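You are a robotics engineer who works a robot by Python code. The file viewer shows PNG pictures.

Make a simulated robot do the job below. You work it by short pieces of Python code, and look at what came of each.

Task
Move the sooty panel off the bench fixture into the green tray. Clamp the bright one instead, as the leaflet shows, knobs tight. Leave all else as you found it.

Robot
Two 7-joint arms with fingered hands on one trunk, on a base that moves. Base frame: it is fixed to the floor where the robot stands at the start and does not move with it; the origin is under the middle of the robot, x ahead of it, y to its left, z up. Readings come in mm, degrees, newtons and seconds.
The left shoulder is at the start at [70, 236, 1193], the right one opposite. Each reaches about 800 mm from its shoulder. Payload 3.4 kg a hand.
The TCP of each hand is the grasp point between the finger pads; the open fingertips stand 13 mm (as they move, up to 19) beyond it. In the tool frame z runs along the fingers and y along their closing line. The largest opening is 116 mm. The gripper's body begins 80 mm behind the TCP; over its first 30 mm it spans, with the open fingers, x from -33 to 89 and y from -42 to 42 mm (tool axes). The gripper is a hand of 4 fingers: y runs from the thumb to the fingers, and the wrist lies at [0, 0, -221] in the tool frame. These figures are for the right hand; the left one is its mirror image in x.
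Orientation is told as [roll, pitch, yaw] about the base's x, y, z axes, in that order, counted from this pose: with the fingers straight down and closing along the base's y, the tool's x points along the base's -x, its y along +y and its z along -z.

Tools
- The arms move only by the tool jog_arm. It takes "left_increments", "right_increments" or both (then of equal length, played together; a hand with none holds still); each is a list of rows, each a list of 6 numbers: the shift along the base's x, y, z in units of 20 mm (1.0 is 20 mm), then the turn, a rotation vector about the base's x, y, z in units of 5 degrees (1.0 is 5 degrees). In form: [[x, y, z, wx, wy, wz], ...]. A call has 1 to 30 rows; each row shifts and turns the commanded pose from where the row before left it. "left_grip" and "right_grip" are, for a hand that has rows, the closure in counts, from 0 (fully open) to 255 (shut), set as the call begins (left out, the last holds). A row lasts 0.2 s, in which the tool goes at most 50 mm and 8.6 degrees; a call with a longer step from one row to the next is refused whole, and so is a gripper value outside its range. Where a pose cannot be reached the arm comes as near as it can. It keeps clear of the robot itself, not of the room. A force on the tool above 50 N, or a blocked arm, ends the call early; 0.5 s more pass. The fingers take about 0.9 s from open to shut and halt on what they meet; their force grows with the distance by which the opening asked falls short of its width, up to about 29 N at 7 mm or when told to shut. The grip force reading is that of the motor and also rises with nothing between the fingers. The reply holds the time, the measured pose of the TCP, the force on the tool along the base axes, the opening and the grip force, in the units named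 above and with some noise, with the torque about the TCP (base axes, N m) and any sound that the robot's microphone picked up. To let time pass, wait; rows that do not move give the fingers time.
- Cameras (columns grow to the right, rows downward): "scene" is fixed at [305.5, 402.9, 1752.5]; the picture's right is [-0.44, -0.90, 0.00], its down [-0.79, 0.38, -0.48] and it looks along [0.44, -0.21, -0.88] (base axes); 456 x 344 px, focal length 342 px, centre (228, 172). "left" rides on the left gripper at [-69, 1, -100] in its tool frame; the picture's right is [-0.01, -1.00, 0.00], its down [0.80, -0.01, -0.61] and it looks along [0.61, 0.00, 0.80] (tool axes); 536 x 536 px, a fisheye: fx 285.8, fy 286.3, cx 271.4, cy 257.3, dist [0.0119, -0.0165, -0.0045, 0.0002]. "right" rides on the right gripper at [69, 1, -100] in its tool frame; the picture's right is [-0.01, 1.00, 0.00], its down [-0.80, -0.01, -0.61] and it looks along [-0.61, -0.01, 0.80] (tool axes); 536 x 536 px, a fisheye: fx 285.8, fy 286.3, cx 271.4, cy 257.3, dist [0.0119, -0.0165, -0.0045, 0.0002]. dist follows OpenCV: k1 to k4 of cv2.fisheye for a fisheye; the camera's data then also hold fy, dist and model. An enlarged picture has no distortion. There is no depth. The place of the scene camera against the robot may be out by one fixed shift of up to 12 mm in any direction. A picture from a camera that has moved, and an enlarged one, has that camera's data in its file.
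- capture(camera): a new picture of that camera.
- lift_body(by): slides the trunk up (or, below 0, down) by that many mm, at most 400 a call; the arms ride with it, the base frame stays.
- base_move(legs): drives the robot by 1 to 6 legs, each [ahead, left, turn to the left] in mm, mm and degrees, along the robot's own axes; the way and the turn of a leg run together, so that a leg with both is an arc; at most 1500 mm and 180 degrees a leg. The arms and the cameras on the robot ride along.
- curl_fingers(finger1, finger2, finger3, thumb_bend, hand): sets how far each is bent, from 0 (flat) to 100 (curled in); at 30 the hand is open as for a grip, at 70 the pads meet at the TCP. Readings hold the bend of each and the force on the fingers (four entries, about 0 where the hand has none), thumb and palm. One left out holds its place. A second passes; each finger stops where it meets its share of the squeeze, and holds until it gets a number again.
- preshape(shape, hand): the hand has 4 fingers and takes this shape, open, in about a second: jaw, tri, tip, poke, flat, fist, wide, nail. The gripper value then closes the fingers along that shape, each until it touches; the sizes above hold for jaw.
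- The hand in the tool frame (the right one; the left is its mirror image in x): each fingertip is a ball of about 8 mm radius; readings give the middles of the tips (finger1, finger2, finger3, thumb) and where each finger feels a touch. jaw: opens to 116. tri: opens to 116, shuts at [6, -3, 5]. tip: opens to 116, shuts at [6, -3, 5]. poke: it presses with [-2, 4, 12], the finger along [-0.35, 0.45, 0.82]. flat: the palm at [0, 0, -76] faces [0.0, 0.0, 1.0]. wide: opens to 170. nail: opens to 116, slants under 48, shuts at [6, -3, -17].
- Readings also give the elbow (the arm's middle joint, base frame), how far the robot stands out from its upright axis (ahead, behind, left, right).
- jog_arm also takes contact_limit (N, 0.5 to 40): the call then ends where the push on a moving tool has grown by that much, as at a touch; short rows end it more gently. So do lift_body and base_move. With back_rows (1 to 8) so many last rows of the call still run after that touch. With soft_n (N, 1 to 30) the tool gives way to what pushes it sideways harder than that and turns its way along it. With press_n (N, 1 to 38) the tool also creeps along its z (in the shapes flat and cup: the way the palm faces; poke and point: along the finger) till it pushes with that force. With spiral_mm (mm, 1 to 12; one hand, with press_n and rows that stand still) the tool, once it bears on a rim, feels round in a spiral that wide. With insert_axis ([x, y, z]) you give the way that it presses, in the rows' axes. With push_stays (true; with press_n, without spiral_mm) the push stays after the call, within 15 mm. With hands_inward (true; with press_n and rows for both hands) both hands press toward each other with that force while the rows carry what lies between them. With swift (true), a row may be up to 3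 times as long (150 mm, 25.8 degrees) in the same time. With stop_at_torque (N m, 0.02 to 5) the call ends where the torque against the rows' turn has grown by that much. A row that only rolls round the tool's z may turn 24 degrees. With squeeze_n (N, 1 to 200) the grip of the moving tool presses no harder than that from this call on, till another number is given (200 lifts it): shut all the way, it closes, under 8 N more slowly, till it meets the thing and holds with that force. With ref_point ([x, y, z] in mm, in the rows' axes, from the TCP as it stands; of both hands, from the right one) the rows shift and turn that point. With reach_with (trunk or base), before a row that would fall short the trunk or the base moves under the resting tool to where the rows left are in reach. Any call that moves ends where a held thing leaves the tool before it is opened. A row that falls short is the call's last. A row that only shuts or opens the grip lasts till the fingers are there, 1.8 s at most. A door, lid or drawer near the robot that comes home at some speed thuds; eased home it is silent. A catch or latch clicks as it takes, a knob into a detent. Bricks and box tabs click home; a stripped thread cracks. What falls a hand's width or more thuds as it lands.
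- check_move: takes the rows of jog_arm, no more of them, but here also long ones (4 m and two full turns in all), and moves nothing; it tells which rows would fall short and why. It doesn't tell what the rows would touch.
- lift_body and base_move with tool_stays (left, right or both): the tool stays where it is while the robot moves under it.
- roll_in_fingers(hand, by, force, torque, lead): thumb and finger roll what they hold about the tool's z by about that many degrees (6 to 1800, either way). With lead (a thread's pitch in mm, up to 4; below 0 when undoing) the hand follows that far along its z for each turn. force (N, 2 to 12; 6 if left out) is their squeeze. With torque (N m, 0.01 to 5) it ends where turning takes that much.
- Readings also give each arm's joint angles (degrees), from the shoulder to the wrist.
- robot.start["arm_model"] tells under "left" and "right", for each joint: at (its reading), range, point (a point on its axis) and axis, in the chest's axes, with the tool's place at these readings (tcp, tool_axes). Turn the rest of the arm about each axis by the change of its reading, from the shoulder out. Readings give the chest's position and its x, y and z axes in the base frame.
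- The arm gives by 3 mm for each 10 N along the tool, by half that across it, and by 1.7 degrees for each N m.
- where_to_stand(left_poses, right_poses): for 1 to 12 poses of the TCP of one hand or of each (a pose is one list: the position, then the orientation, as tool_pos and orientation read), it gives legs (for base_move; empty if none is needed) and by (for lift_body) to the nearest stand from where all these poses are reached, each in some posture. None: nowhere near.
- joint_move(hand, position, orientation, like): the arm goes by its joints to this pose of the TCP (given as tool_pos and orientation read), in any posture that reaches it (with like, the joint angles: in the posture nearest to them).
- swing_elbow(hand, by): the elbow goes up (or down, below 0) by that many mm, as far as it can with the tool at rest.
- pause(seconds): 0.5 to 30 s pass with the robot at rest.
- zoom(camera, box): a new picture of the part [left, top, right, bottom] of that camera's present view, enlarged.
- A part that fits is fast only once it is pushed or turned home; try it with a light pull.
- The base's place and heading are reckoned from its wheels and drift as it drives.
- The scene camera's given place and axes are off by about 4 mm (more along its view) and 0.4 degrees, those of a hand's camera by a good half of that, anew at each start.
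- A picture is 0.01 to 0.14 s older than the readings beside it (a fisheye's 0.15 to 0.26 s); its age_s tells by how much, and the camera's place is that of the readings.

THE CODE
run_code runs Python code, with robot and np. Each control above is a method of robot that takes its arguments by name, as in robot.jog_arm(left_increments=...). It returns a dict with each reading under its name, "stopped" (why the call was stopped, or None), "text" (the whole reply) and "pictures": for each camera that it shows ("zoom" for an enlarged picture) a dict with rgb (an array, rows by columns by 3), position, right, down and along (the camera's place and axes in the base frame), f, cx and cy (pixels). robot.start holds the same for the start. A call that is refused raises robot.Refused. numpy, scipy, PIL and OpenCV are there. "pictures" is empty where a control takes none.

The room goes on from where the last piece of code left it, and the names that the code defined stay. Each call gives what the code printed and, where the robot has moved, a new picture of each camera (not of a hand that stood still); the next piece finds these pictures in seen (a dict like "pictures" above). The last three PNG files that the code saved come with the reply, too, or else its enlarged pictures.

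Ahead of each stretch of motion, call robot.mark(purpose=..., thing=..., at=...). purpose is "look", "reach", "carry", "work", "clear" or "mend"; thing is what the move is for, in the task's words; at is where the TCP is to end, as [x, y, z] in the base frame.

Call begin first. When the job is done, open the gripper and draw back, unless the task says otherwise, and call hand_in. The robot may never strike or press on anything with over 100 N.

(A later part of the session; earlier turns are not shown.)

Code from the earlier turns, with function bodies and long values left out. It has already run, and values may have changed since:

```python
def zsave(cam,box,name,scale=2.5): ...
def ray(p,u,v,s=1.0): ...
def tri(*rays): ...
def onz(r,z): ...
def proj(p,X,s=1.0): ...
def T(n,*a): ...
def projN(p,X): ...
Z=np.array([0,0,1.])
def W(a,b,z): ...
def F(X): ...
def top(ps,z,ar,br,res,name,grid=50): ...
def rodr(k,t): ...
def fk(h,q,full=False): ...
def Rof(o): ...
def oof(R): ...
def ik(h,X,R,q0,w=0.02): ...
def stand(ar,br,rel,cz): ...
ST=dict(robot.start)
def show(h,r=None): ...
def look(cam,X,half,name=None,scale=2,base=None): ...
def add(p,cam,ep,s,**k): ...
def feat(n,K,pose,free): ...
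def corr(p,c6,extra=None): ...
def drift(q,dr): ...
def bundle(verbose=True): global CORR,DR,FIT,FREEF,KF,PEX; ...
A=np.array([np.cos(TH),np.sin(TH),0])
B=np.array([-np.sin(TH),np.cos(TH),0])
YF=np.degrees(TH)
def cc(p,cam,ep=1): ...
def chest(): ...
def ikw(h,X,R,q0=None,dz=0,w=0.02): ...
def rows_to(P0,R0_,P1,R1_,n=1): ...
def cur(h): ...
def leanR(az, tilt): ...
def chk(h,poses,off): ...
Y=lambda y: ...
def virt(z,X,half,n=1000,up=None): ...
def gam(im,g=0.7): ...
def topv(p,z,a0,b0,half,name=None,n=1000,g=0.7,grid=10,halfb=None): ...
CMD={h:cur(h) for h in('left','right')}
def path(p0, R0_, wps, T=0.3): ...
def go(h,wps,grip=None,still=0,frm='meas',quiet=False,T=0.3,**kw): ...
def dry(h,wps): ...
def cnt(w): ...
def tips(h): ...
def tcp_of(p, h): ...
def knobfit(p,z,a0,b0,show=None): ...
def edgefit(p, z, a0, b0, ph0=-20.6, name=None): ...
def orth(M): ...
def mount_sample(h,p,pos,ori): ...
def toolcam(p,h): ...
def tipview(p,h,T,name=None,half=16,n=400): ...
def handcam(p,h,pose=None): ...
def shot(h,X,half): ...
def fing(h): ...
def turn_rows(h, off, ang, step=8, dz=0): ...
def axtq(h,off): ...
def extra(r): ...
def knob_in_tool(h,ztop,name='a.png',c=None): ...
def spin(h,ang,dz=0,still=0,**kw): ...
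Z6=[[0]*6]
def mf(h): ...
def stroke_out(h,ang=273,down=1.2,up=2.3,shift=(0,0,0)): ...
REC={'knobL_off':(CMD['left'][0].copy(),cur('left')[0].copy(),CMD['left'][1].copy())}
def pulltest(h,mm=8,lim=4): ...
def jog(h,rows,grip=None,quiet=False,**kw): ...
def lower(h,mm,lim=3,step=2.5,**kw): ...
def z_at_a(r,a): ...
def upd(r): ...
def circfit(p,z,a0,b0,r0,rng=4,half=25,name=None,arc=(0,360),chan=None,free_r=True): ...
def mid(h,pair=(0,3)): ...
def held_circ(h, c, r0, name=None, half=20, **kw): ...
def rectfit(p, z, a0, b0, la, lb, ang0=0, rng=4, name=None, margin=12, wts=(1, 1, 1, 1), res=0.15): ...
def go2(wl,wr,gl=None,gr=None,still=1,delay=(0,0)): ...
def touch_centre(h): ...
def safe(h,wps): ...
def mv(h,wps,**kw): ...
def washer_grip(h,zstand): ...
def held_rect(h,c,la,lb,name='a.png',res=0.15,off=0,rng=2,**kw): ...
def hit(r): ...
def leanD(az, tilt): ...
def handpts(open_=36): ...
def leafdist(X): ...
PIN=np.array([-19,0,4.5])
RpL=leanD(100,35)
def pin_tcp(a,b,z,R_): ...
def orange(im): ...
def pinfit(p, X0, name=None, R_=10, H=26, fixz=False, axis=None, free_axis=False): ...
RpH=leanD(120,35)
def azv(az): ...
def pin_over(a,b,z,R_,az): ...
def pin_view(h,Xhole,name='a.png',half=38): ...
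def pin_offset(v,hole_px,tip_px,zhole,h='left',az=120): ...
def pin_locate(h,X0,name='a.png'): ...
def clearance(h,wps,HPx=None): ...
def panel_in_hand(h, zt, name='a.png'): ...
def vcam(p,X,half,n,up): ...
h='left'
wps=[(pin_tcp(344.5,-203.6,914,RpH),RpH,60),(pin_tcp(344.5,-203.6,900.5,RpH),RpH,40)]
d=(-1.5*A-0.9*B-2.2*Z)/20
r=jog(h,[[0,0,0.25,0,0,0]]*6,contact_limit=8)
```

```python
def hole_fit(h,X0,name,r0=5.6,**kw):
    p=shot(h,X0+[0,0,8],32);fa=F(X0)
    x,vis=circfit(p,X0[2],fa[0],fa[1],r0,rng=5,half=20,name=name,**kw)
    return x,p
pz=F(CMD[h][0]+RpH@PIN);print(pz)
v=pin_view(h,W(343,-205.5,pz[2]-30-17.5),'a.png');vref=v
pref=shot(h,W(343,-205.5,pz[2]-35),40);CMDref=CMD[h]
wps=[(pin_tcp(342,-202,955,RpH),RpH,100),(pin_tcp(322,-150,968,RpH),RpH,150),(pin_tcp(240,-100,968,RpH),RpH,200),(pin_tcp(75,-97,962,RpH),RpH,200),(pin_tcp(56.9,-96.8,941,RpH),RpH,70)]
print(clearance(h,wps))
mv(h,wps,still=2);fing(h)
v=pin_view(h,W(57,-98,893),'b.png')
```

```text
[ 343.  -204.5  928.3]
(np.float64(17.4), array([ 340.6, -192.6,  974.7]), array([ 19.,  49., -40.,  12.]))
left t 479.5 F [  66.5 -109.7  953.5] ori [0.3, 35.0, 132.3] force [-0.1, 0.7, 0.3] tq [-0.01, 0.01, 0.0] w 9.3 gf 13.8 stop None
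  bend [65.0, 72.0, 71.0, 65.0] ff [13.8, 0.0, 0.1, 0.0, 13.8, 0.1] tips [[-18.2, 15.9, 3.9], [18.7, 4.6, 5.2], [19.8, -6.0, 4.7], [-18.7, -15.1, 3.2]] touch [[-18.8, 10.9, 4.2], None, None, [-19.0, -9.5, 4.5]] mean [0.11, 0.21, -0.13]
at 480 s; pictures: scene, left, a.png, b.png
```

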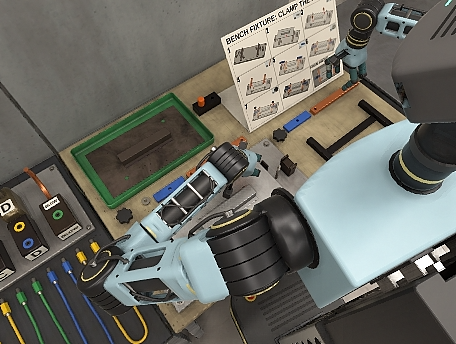

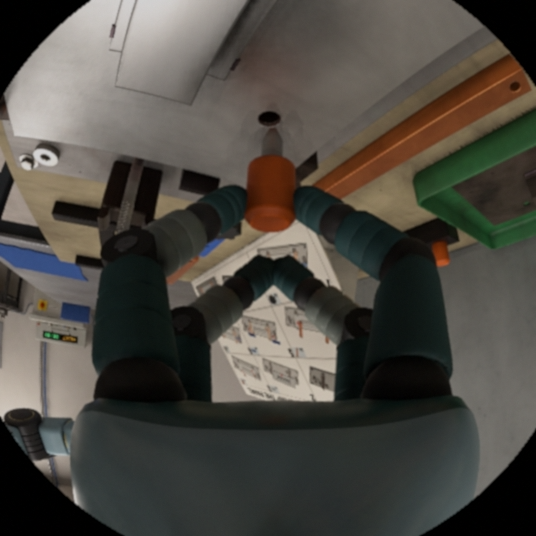

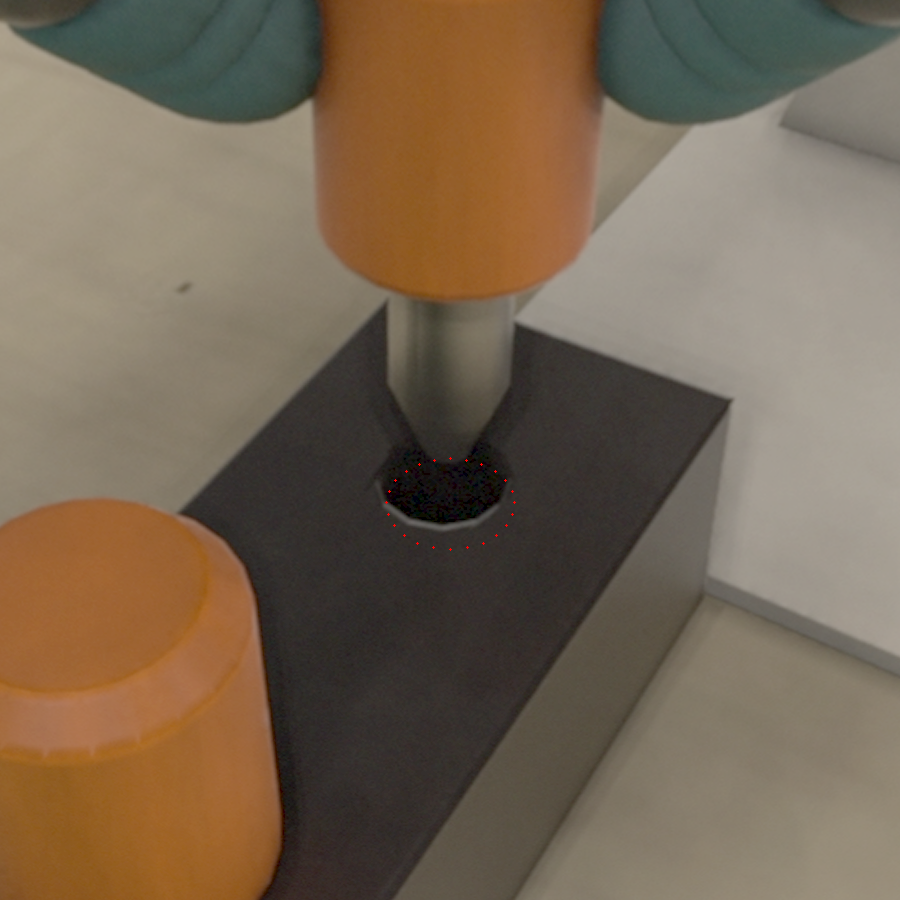

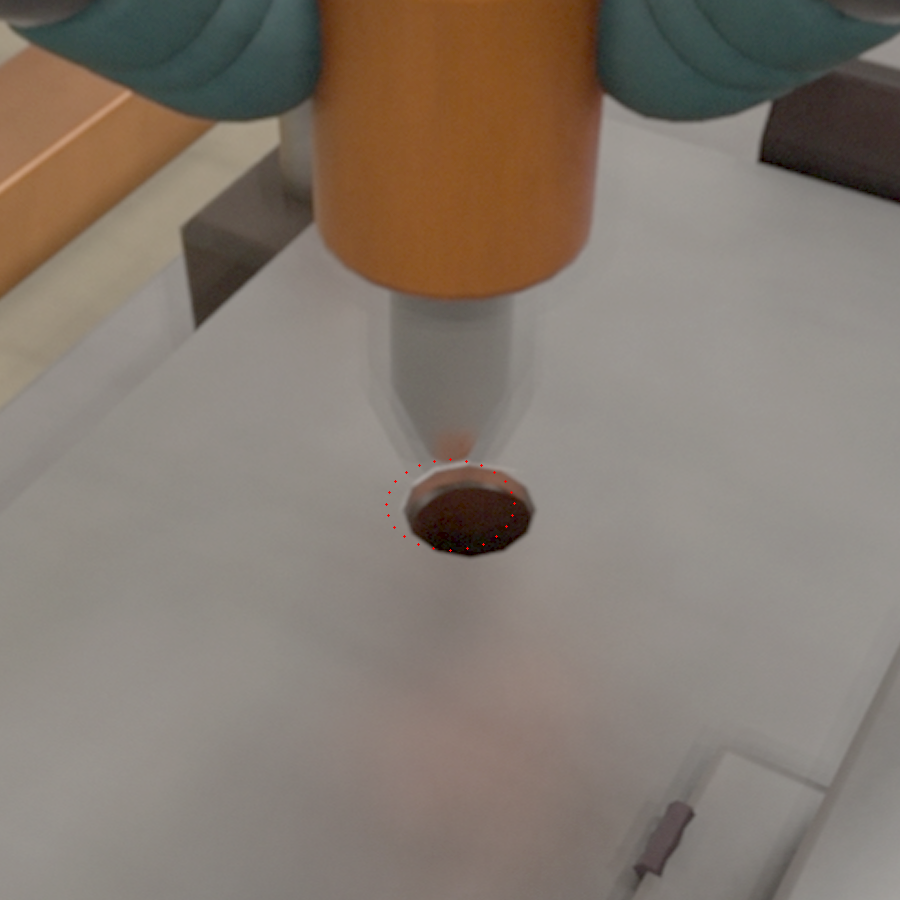

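```python
Xh,dd=pin_offset(v,(470,510),(451,450),893)
Xr=onz(ray(vref,444,482),881.3);off_ref=Xr-(CMDref[0]+RpH@PIN);print('ref offset',off_ref@A,off_ref@B)
tgt=Xh-off_ref;cur_p=CMD[h][0]+RpH@PIN;print(F(tgt),F(cur_p),dd@A,dd@B)
```

```text
hole [ 55.2 -98.2 893. ] tip [ 57.8 -99.4 898. ] axis guess [ 58.2 -99.1 941. ]
ref offset 1.5617559123199354 -2.5371713192278826
[ 53.6 -95.7 940. ] [ 56.9 -96.8 941. ] -2.6079579532679853 1.2067989163491941
at 480 s; pictures: none, as the robot has not moved
```

```python
d=(-2.8*A+1.2*B-1.5*Z)/20
robot.mark(purpose='work',thing='first orange pin',at=[float(x) for x in pin_tcp(54,-95.6,910,RpH)])
r=jog(h,[[*d,0,0,0]]+[[0,0,-0.125,0,0,0]]*6,contact_limit=4);fing(h)
print(F(CMD[h][0]+RpH@PIN))
v=pin_view(h,W(55.2,-98.2,893),'b.png')
```

```text
left t 481.4 F [  65.1 -107.7  937.5] ori [0.3, 35.0, 132.3] force [0.5, -0.1, -0.4] tq [-0.01, -0.01, -0.03] w 9.3 gf 13.8 stop None
  bend [65.0, 72.0, 71.0, 65.0] ff [13.8, 0.1, 0.0, 0.0, 13.8, 0.0] tips [[-18.2, 15.9, 3.9], [18.7, 4.6, 5.2], [19.8, -6.0, 4.7], [-18.7, -15.1, 3.2]] touch [[-19.0, 10.8, 4.0], None, None, [-19.5, -10.2, 4.2]] mean None
[ 54.1 -95.6 924.5]
at 481 s; pictures: scene, left, b.png
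```

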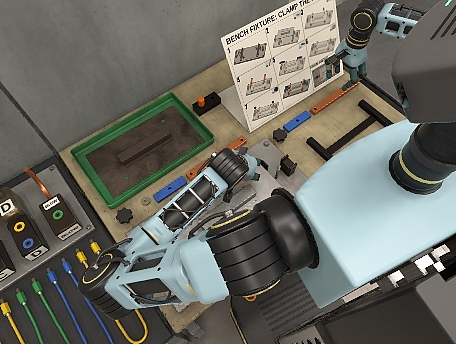

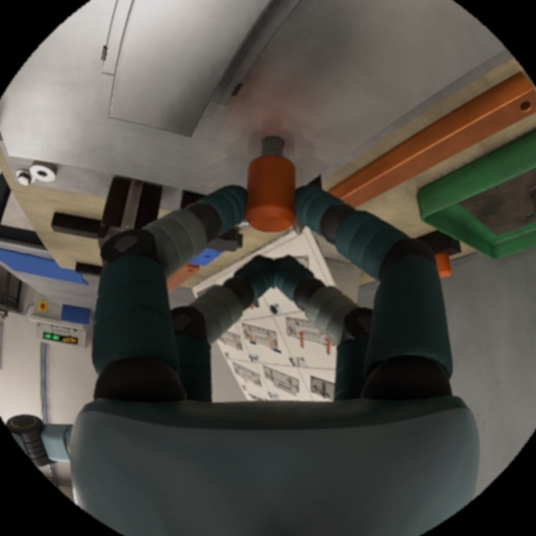

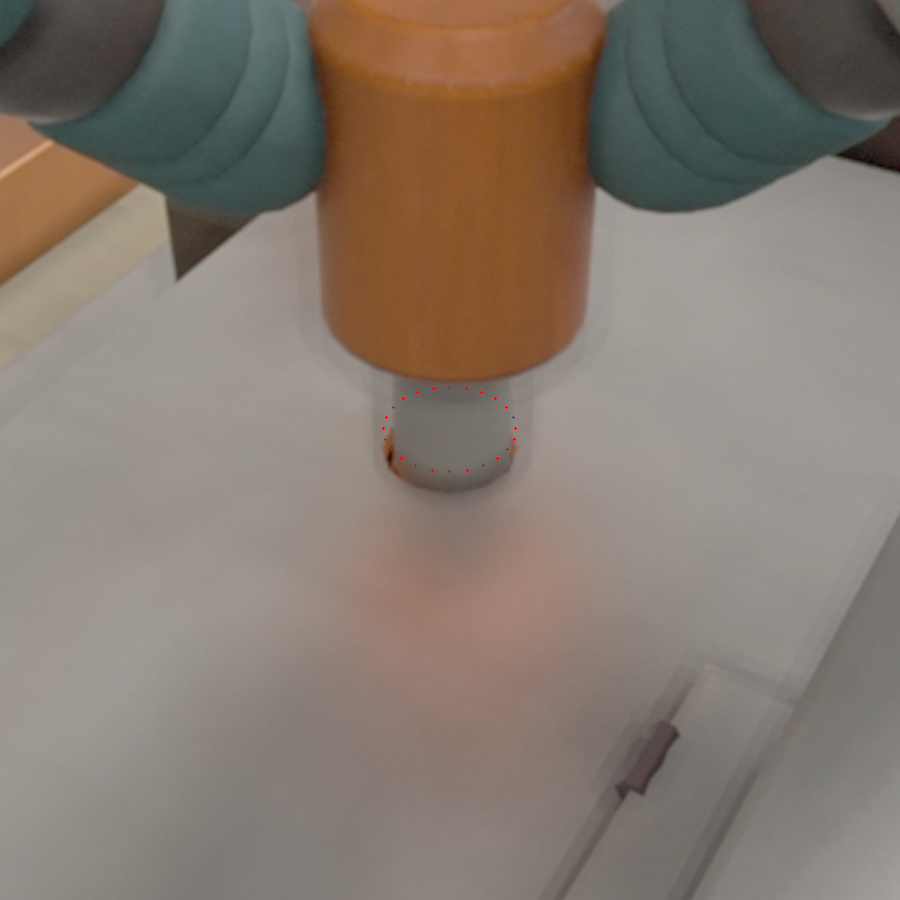

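```python
r=lower(h,21,lim=5,step=2.1);fing(h)
print(F(CMD[h][0]+RpH@PIN))
v=pin_view(h,W(55.2,-98.2,893),'b.png')
```

```text
left t 483.8 F [  65.  -108.1  923.5] ori [0.3, 34.8, 132.4] force [-0.9, -0.8, 0.4] tq [0.0, 0.02, -0.01] w 9.4 gf 13.7 stop stopped in row 10 (left hand): the force on the tool changed by as much as was asked; the commanded pose now lies on the row's line, as far along as the tool got
   >> stopped in row 10 (left hand): the force on the tool changed by as much as was asked; the commanded pose now lies on the row's line, as far along as t
  bend [65.0, 72.0, 71.0, 65.0] ff [14.7, 0.1, 0.0, 0.0, 14.6, 0.0] tips [[-18.2, 15.9, 3.9], [18.7, 4.6, 5.2], [19.8, -6.0, 4.7], [-18.5, -15.5, 3.3]] touch [[-18.7, 10.0, 4.2], None, None, [-18.2, -10.4, 4.5]] mean None
[ 54.1 -95.6 908.9]
at 484 s; pictures: scene, left, b.png
```

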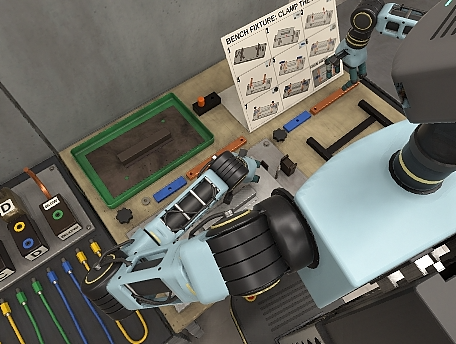

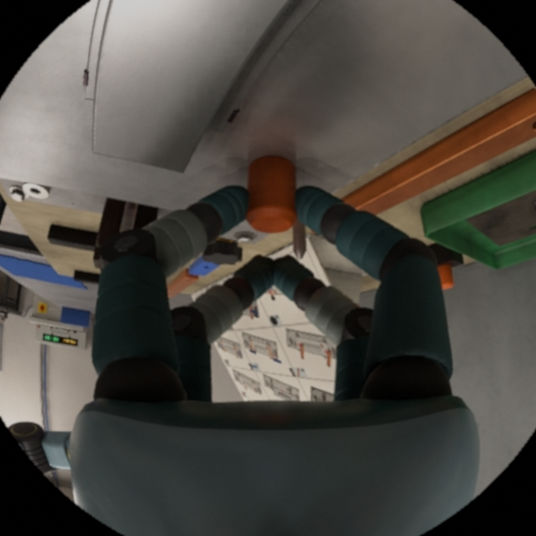

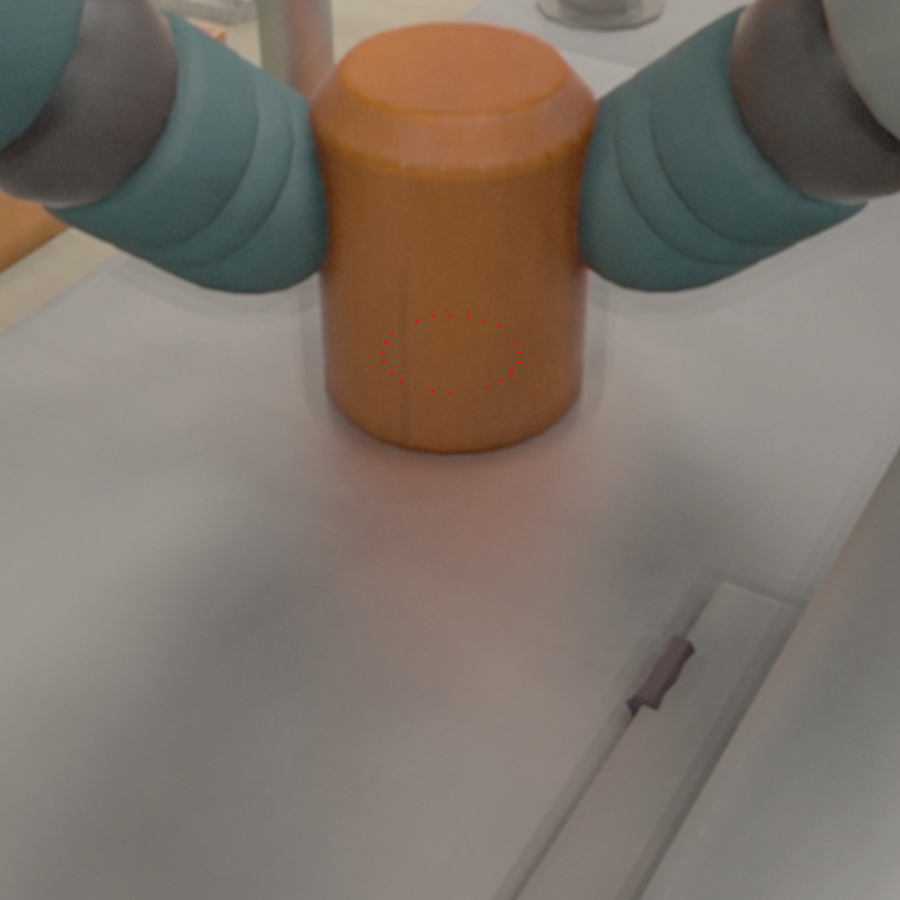

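```python
REC['pinR_in']=CMD[h]
robot.mark(purpose='clear',thing='first orange pin',at=[float(x) for x in pin_tcp(56,-96,945,RpH)])
jog(h,Z6*2,grip=cnt(40),quiet=True)
robot.mark(purpose='reach',thing='second orange pin',at=[float(x) for x in pin_tcp(343,-161,898,RpH)])
wps=[(pin_tcp(54.5,-96,940,RpH),RpH,100),(pin_tcp(110,-97,955,RpH),RpH,180),(pin_tcp(270,-115,950,RpH),RpH,220),(pin_tcp(338,-152,932,RpH),RpH,150),(pin_tcp(343,-160,918,RpH),RpH,60)]
print(clearance(h,wps))
mv(h,wps,still=2)
X1=pin_locate(h,W(343.5,-161,907.5),'a.png');fing(h)
```

```text
(np.float64(49.4), array([ 327.2, -153.9,  951.1]), array([ 19.,  49., -40.,  12.]))
left t 488.3 F [ 355.6 -171.7  932.1] ori [0.3, 34.9, 132.3] force [0.1, 0.4, -0.4] tq [-0.01, 0.02, 0.0] w 41.1 gf 0.1 stop None
  pin top F [ 340.7 -158.3  908. ] score 0.17 
  corrected [ 343.  -162.2  905. ] pinch [ 343. -160.  918.]
  bend [56.0, 56.0, 56.0, 55.0] ff [0.0, 0.0, 0.0, 0.0, 0.0, 0.1] tips [[-18.7, 27.7, 4.5], [18.9, 27.2, 5.9], [19.2, -28.0, 5.0], [-18.2, -27.6, 4.2]] touch None mean [0.04, 0.71, 0.57]
at 488 s; pictures: scene, left, a.png
```

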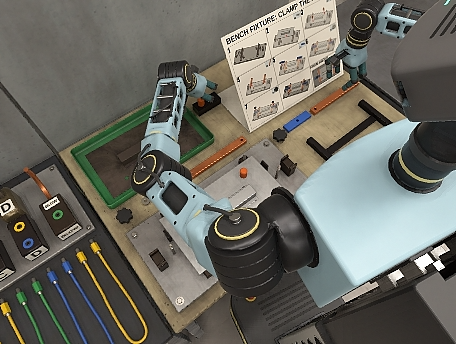

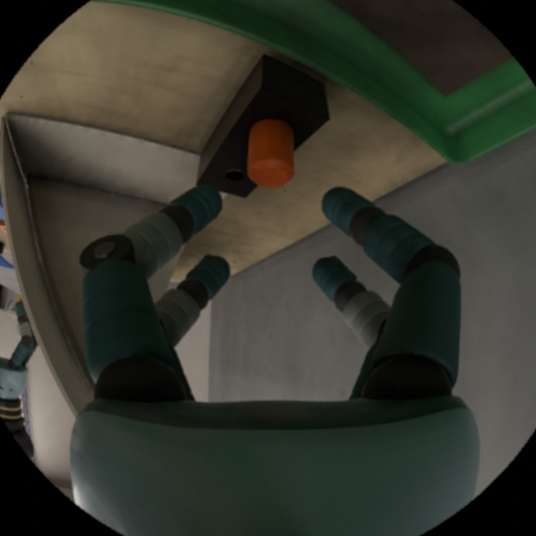

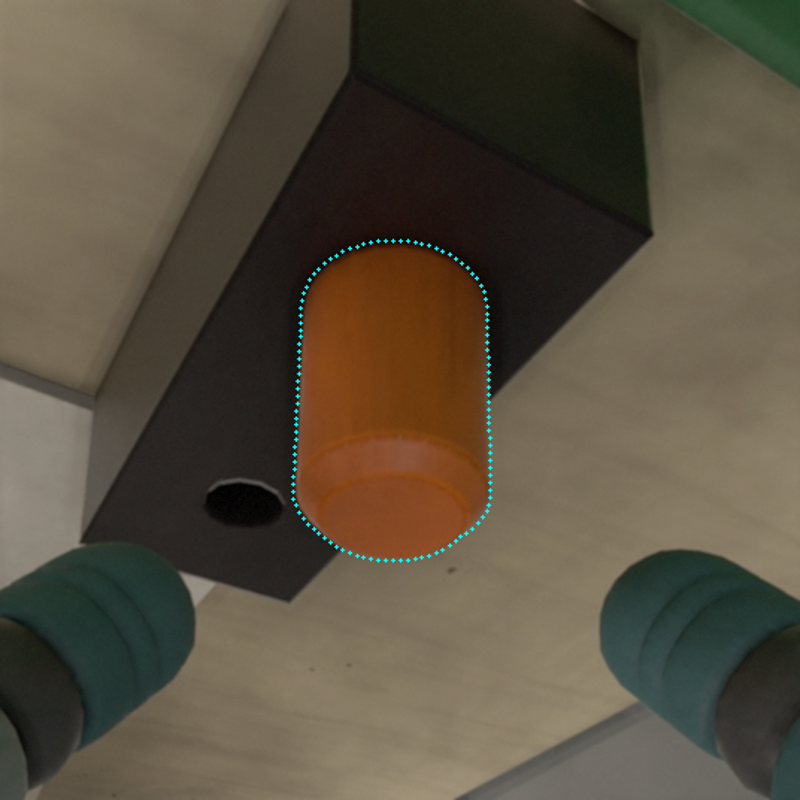

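```python
mv(h,[(pin_tcp(342.6,-161.6,896.2,RpH),RpH,45)],still=1)
X1=pin_locate(h,W(343,-162,905),'a.png')
pp=CMD[h][0]+RpH@PIN;e=X1-pp;print('along',e@azv(120),'across',e@azv(30),'up',e[2])
```

```text
left t 489.6 F [ 353.  -173.7  909.2] ori [0.3, 34.9, 132.2] force [-0.9, -0.5, -0.8] tq [0.0, -0.01, 0.04] w 41.1 gf 0.1 stop None
  pin top F [ 342.3 -157.9  906.7] score 0.145 
  corrected [ 344.6 -161.7  904.7] pinch [ 342.6 -161.6  896.2]
along -1.1005545980970584 across 1.717783120707077 up 8.450371220822944
at 490 s; pictures: scene, left, a.png
```

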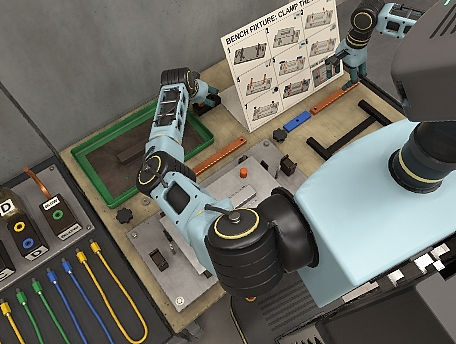

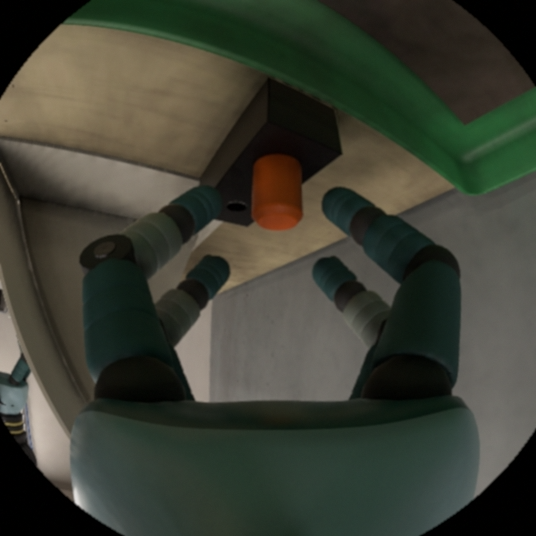

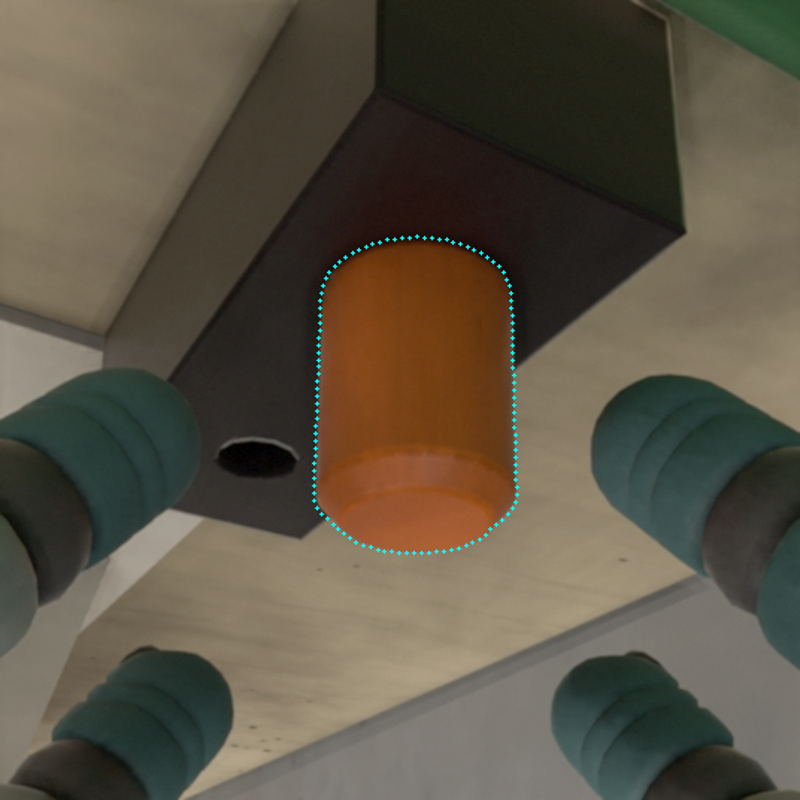

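```python
d=(1.7*azv(30)-0.5*Z)/20
r=jog(h,[[*d,0,0,0]]+Z6*8,grip=255,squeeze_n=14);fing(h)
X1=pin_locate(h,W(344,-161.5,905),'a.png')
ff=ST['left_finger forces']
assert ff[0]>10 and ff[4]>10
robot.mark(purpose='carry',thing='second orange pin',at=[float(x) for x in pin_tcp(-55,100,910,RpL)])
r=jog(h,[[0,0,0.25,0,0,0]]*6,contact_limit=8);fing(h)
pz=F(CMD[h][0]+RpH@PIN);print(pz)
vref=pin_view(h,W(344,-162,pz[2]-30-17.5),'b.png');CMDref=CMD[h]
```

```text
left t 491.9 F [ 354.6 -172.8  910.2] ori [0.2, 34.9, 132.2] force [0.0, -0.6, -0.9] tq [-0.02, -0.01, -0.01] w 11.5 gf 13.7 stop None
  bend [65.0, 70.0, 71.0, 63.0] ff [2.8, 0.0, 0.1, 0.1, 3.0, 0.0] tips [[-18.7, 15.1, 3.9], [19.1, 7.5, 5.1], [18.9, -5.5, 4.2], [-18.0, -18.0, 5.0]] touch [[-18.2, 9.4, 4.9], None, None, [-18.2, -11.0, 5.1]] mean [0.0, 0.02, 0.2]
  pin top F [ 342.9 -157.8  907.1] score 0.121 
  corrected [ 345.2 -161.7  905.1] pinch [ 344.1 -160.7  895.7]
Traceback (most recent call last):
  File "code116", line 6, in <module>
    assert ff[0]>10 and ff[4]>10
           ^^^^^^^^^^^^^^^^^^^^^
AssertionError
at 492 s; pictures: scene, left, a.png
```

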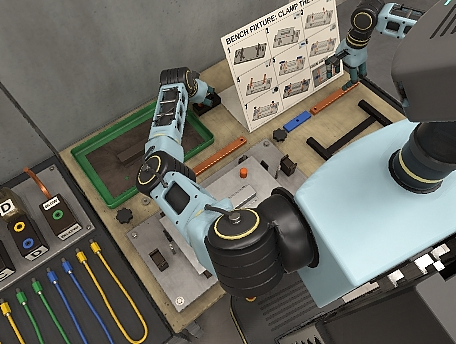

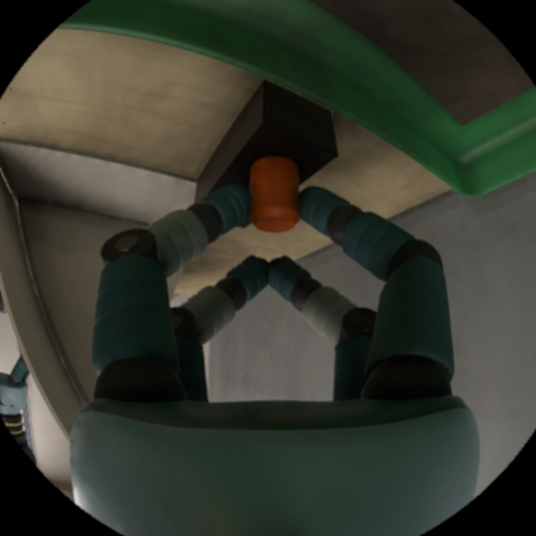

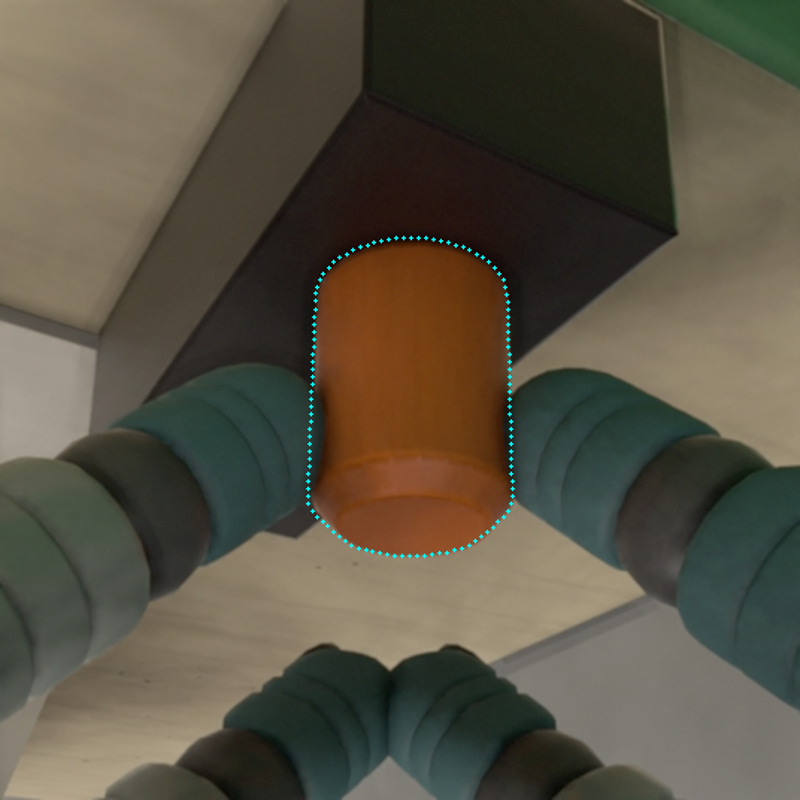

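```python
r=jog(h,Z6*4);fing(h)
ff=ST['left_finger forces']
assert ff[0]>10 and ff[4]>10
robot.mark(purpose='carry',thing='second orange pin',at=[float(x) for x in pin_tcp(-55,100,910,RpL)])
r=jog(h,[[0,0,0.25,0,0,0]]*6,contact_limit=8);fing(h)
pz=F(CMD[h][0]+RpH@PIN);print(pz)
vref=pin_view(h,W(344,-162,pz[2]-30-17.5),'b.png');CMDref=CMD[h]
```

```text
left t 493.4 F [ 354.8 -173.3  909.7] ori [0.2, 34.9, 132.4] force [-0.3, -0.8, -0.4] tq [-0.03, 0.02, -0.04] w 12.9 gf 14.4 stop None
  bend [66.0, 71.0, 72.0, 63.0] ff [11.4, 0.0, 0.0, 0.0, 11.6, 0.0] tips [[-19.1, 14.1, 4.5], [19.2, 5.8, 4.1], [19.5, -4.0, 4.1], [-18.2, -16.6, 2.4]] touch [[-18.4, 9.4, 4.0], None, None, [-17.6, -10.6, 3.9]] mean [-0.1, -0.14, 0.18]
left t 495.3 F [ 354.9 -171.8  939.6] ori [0.2, 34.9, 132.4] force [-1.0, 0.1, -0.6] tq [0.03, -0.01, 0.03] w 12.9 gf 14.2 stop None
  bend [66.0, 71.0, 72.0, 63.0] ff [11.4, 0.1, 0.1, 0.0, 11.5, 0.0] tips [[-19.1, 14.1, 4.5], [19.2, 5.8, 4.1], [19.5, -4.0, 4.1], [-18.2, -16.6, 2.4]] touch [[-17.7, 9.1, 3.6], None, None, [-18.2, -11.1, 4.0]] mean None
[ 344.1 -160.8  925.7]
at 495 s; pictures: scene, left, b.png
```

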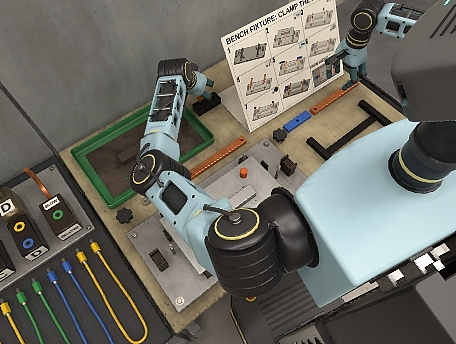

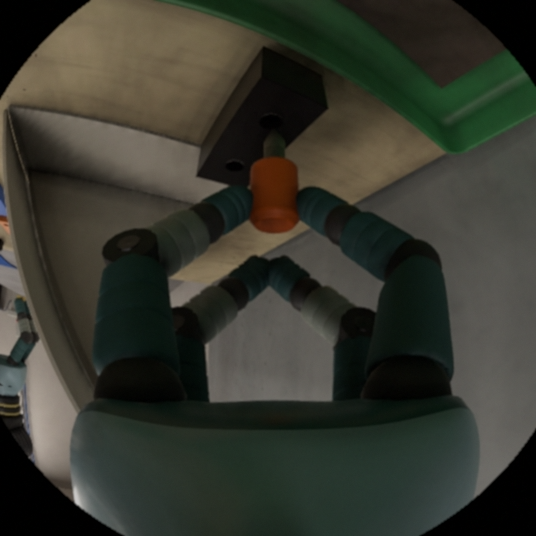

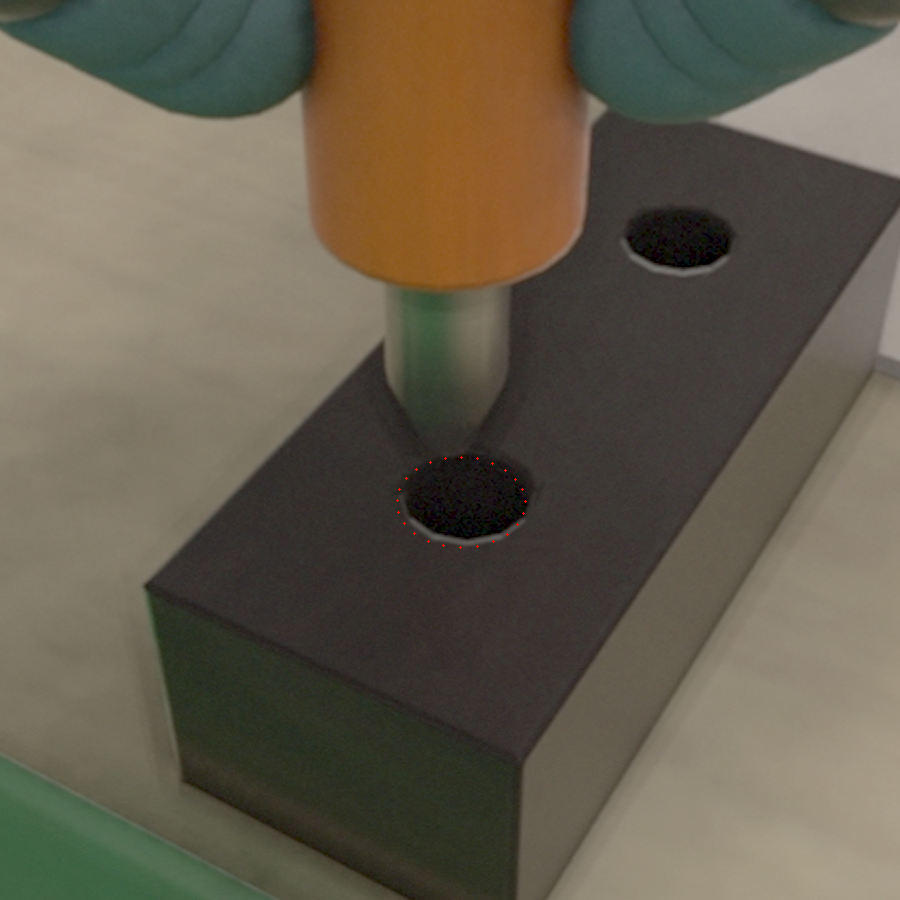

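```python
wps=[(pin_tcp(342,-158,950,RpH),RpH,100),(pin_tcp(300,-120,966,RpH),RpH,170),(pin_tcp(215,-50,968,RpH),RpH,200)]
print(clearance(h,wps))
mv(h,wps,still=0)
r=upd(robot.lift_body(by=100,tool_stays='both'));extra(r);show('left');show('right');print(ST['chest position'],F(CMD['left'][0]),F(CMD['right'][0]))
for wps in ([(pin_tcp(20,90,968,RpL),RpL,180),(pin_tcp(-45,99,960,RpL),RpL,150),(pin_tcp(-55.8,101.9,941,RpL),RpL,70)],):
    try: safe(h,wps);print('ok')
    except RuntimeError as e: print(e)
```

```text
(np.float64(44.0), array([ 346.4, -167.5,  960.2]), array([ 19.,  49., -40.,  12.]))
left t 497.3 F [226.3 -62.6 985.3] ori [0.2, 35.0, 132.3] force [0.1, 0.8, -0.1] tq [-0.03, -0.01, 0.0] w 12.9 gf 14.1 stop None
   >> 
left t 499.6 F [226.4 -60.5 986.1] ori [0.3, 34.8, 132.4] force [-1.2, 0.1, -0.8] tq [0.03, 0.03, -0.01] w 12.9 gf 13.9 stop None
right t 499.6 F [ 106.8 -521.9  962.4] ori [0.1, 0.1, -77.3] force [-0.7, -1.2, 0.5] tq [0.01, 0.02, 0.01] w 45.1 gf 0.0 stop None
[343.8, 92.8, 1377.4] [221.5 -61.2 982.6] [ 105. -520.  965.]
ok
at 500 s; pictures: scene, left
```

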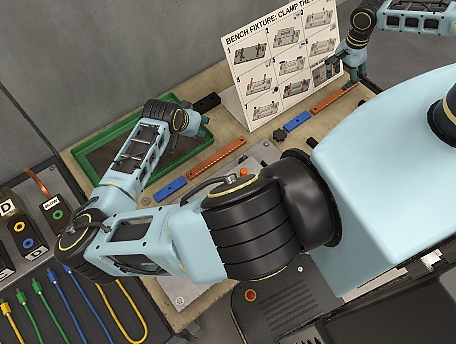

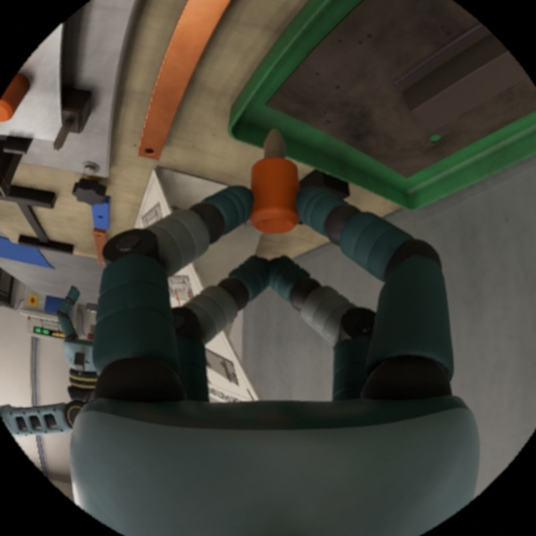

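```python
wps=[(pin_tcp(10,92,970,RpL),RpL,180),(pin_tcp(-48,100,964,RpL),RpL,150),(pin_tcp(-55.8,101.9,942,RpL),RpL,70)]
mv(h,wps,still=2);fing(h)
v=pin_view(h,W(-54.5,99.4,893),'b.png')
```

```text
left t 503.5 F [-49.3  87.7 960.3] ori [0.3, 35.0, 112.3] force [0.0, -0.3, -0.3] tq [0.0, 0.04, -0.02] w 12.8 gf 13.6 stop None
  bend [66.0, 71.0, 72.0, 63.0] ff [10.8, 0.1, 0.0, 0.1, 10.9, 0.1] tips [[-19.1, 14.1, 4.5], [19.2, 5.8, 4.1], [19.5, -4.0, 4.1], [-18.2, -16.6, 2.4]] touch [[-18.4, 8.9, 3.9], None, None, [-17.1, -11.0, 4.6]] mean [0.06, 0.22, -0.32]
at 504 s; pictures: scene, left, b.png
```

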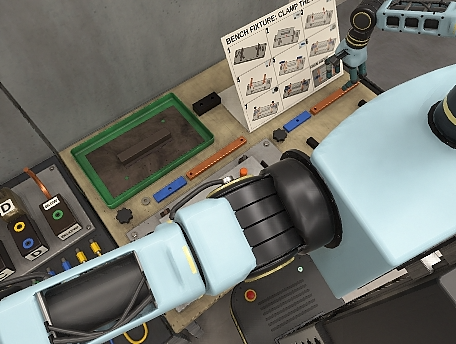

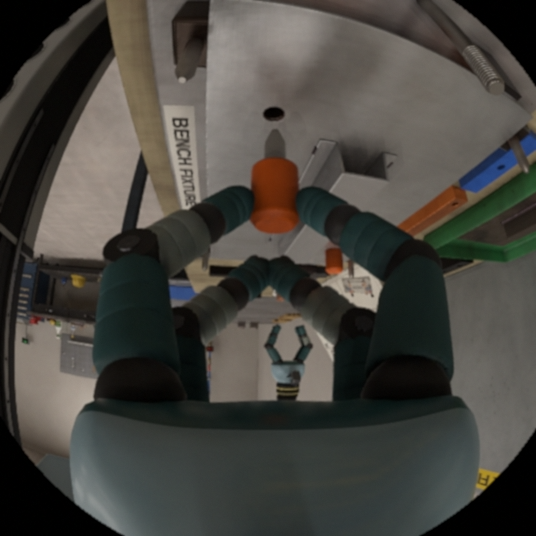

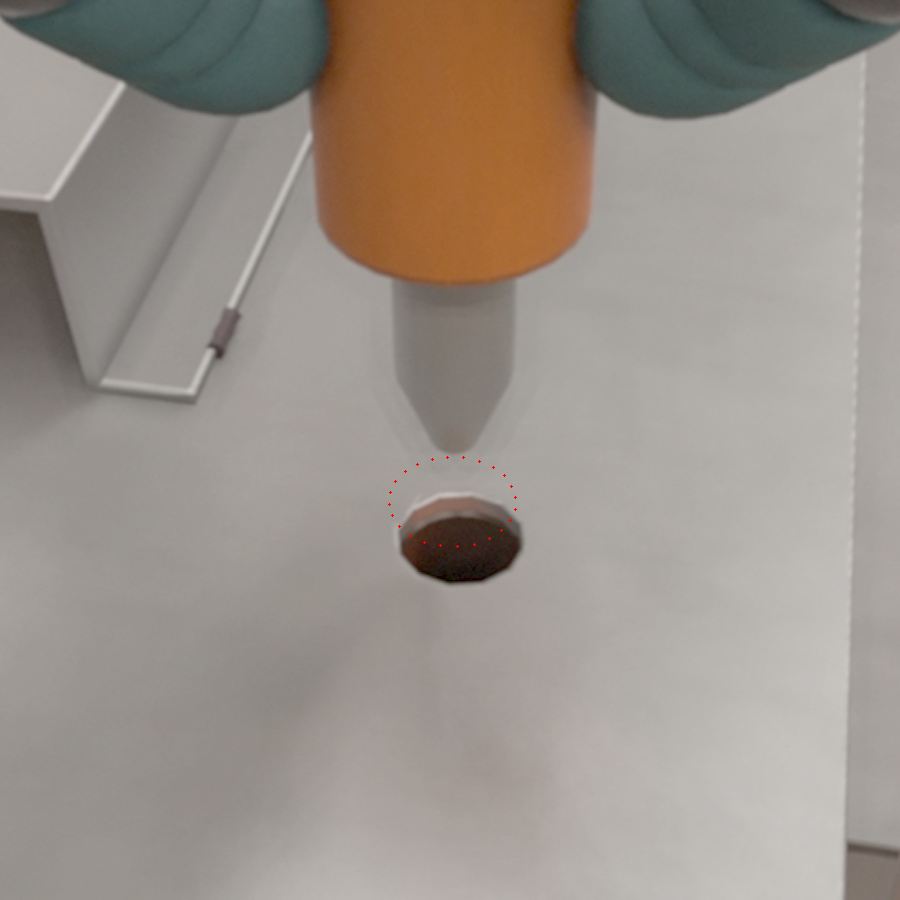

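```python
for z in (887,889,891):
    Xh,dd=pin_offset(v,(461,538),(454,441),z,az=100);print(z,dd@A,dd@B, 'dia',np.linalg.norm(onz(ray(v,400,538),z)-onz(ray(v,523,538),z)))
Xr=onz(ray(vref,465,499),879);print('ref dia',np.linalg.norm(onz(ray(vref,400,499),879)-onz(ray(vref,530,499),879)))
o=Xr-(CMDref[0]+RpH@PIN);print(o@azv(120),o@azv(30))
```

```text
hole [-55.   98.1 887. ] tip [-54.6  99.4 900.2] axis guess [-55.3  99.2 942. ]
887 -0.4261063621117482 -1.3022050811276884 dia 11.206745917653596
hole [-55.4 100.  889. ] tip [-54.6  99.4 900.2] axis guess [-55.3  99.2 942. ]
889 -0.7663529088788111 0.5892237996856287 dia 11.004418971306908
hole [-55.7 101.8 891. ] tip [-54.6  99.4 900.2] axis guess [-55.3  99.2 942. ]
891 -1.106599455645874 2.4806526804989457 dia 10.802092024960137
ref dia 11.305435063703602
-0.5165305172988777 -1.0284378356423094
at 504 s; pictures: none, as the robot has not moved
```

```python
robot.mark(purpose='work',thing='second orange pin',at=[float(x) for x in pin_tcp(-56.4,101.9,906,RpL)])
d=(-0.7*A-2.5*Z)/20
r=jog(h,[[*d,0,0,0]]+[[0,0,-0.125,0,0,0]]*17,contact_limit=5);fing(h)
print(F(CMD[h][0]+RpL@PIN))
v=pin_view(h,W(-55.2,99.2,890),'b.png')
```

```text
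left t 507.4 F [-49.5  88.  923.1] ori [0.2, 35.0, 112.3] force [0.7, -0.6, 0.8] tq [0.01, 0.0, 0.01] w 12.8 gf 14.0 stop stopped in row 17 (left hand): the force on the tool changed by as much as was asked; the commanded pose now lies on the row's line, as far along as the tool got
   >> stopped in row 17 (left hand): the force on the tool changed by as much as was asked; the commanded pose now lies on the row's line, as far along as t
  bend [66.0, 71.0, 72.0, 63.0] ff [11.3, 0.0, 0.0, 0.0, 11.8, 0.0] tips [[-18.8, 14.5, 3.3], [19.2, 5.8, 4.1], [19.5, -4.0, 4.1], [-18.2, -16.6, 2.4]] touch [[-17.7, 9.1, 3.9], None, None, [-18.5, -10.8, 4.1]] mean None
[-51.8 100.8 908.5]
at 507 s; pictures: scene, left, b.png
```

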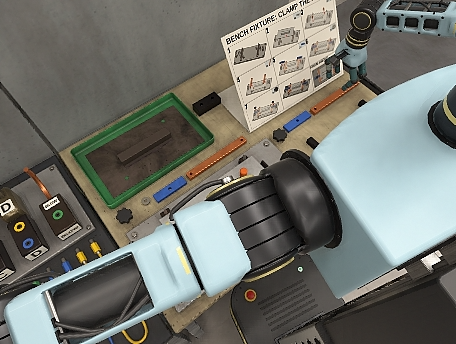

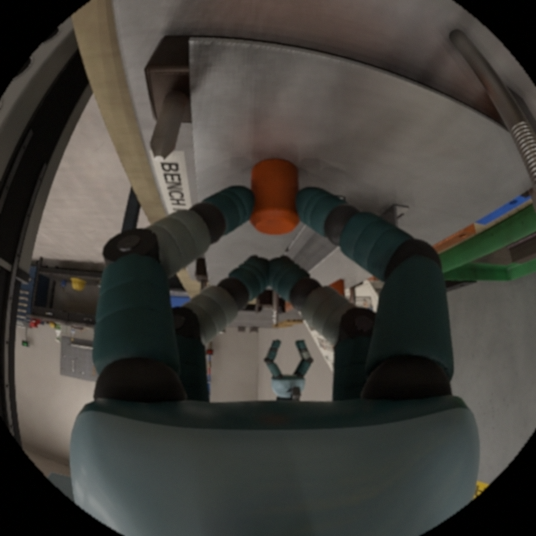

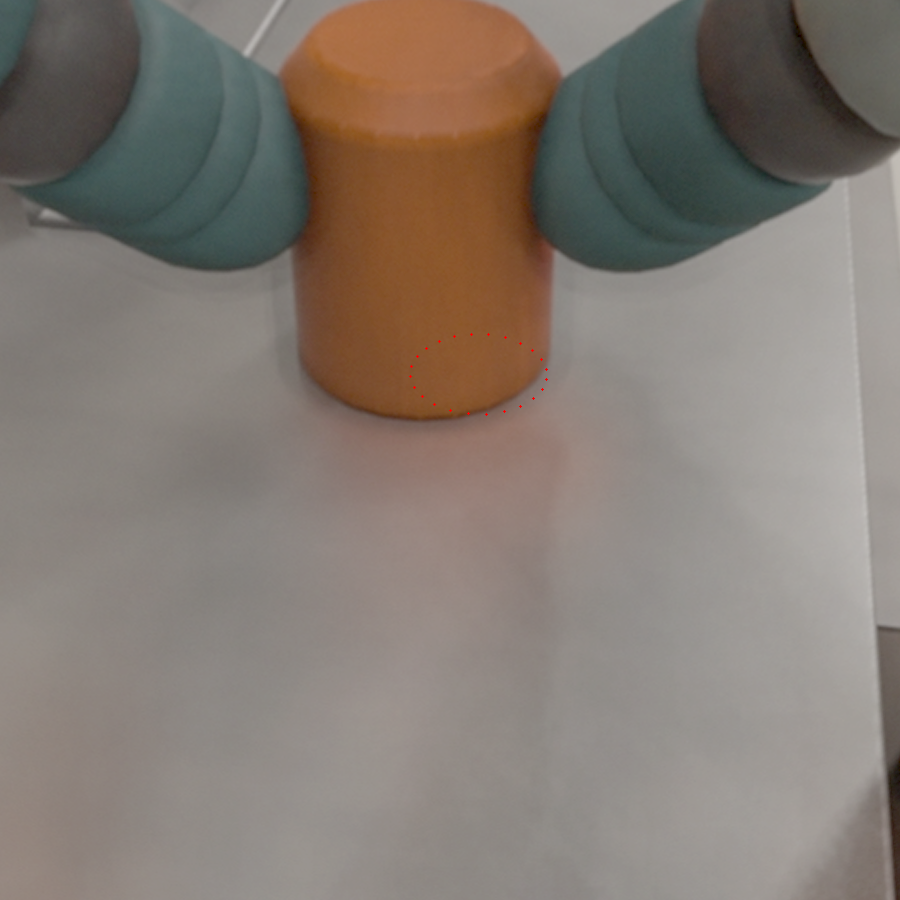

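```python
REC['pinL_in']=CMD[h]
pp=F(CMD[h][0]+RpL@PIN)
robot.mark(purpose='clear',thing='second orange pin',at=[float(x) for x in pin_tcp(pp[0],pp[1],940,RpL)])
RbL=Y(YF+90);RbR=Y(YF-90)
wl=[(pin_tcp(pp[0],pp[1],938,RpL),RpL,90),(pin_tcp(-10,97,960,leanD(100,24)),leanD(100,24),160,35),(W(130,-30,955),RbL,200,35),(W(164.5,-85,925),RbL,160),(W(164.5,-85,895),RbL,90)]
wr=[(W(115,-542,930),RbR,60),(W(115,-542,895),RbR,60)]
safe('left',wl);safe('right',wr);print(clearance('left',wl),clearance('right',wr))
jog('left',Z6*2,grip=cnt(31),quiet=True)
robot.mark(purpose='reach',thing='copper bars',at=[float(x) for x in W(164.5,-85,865)])
r=go2(wl,wr,gr=cnt(30),still=2,delay=(0,8))
fing('left');fing('right')
```

```text
(np.float64(109.4), array([164.5, -85. , 895. ]), array([ 19., -49., -40.,  12.])) (np.float64(31.2), array([ 115., -542.,  895.]), array([19., 26.,  5.,  8.]))
left t 513.2 F [163.8 -85.3 895.9] ori [-0.1, -0.1, 102.4] force [-0.7, -0.2, -0.1] tq [0.03, 0.0, -0.03] w 31.0 gf 0.1 stop None
right t 513.2 F [ 115.5 -543.8  893.1] ori [0.1, 0.1, -77.3] force [0.4, -0.4, 0.3] tq [0.04, 0.01, 0.03] w 29.8 gf 0.0 stop None
   >> left joints allow a turn about the tool's z of: [60.0, -310.0] | right joints allow a turn about the tool's z of: [170.0, -180.0]
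  bend [59.0, 60.0, 59.0, 59.0] ff [0.1, 0.0, 0.0, 0.0, 0.0, 0.0] tips [[-18.4, 23.8, 4.8], [18.3, 23.5, 5.1], [19.0, -23.7, 5.6], [-17.8, -24.6, 4.8]] touch None mean [-0.18, 0.0, -0.22]
  bend [60.0, 60.0, 60.0, 59.0] ff [0.1, 0.0, 0.1, 0.1, 0.0, 0.0] tips [[18.7, 23.2, 4.6], [-19.8, 23.2, 4.8], [-19.8, -21.9, 5.0], [18.3, -22.3, 5.2]] touch None mean [-0.01, 0.29, -0.27]
at 513 s; pictures: scene, right, left
```

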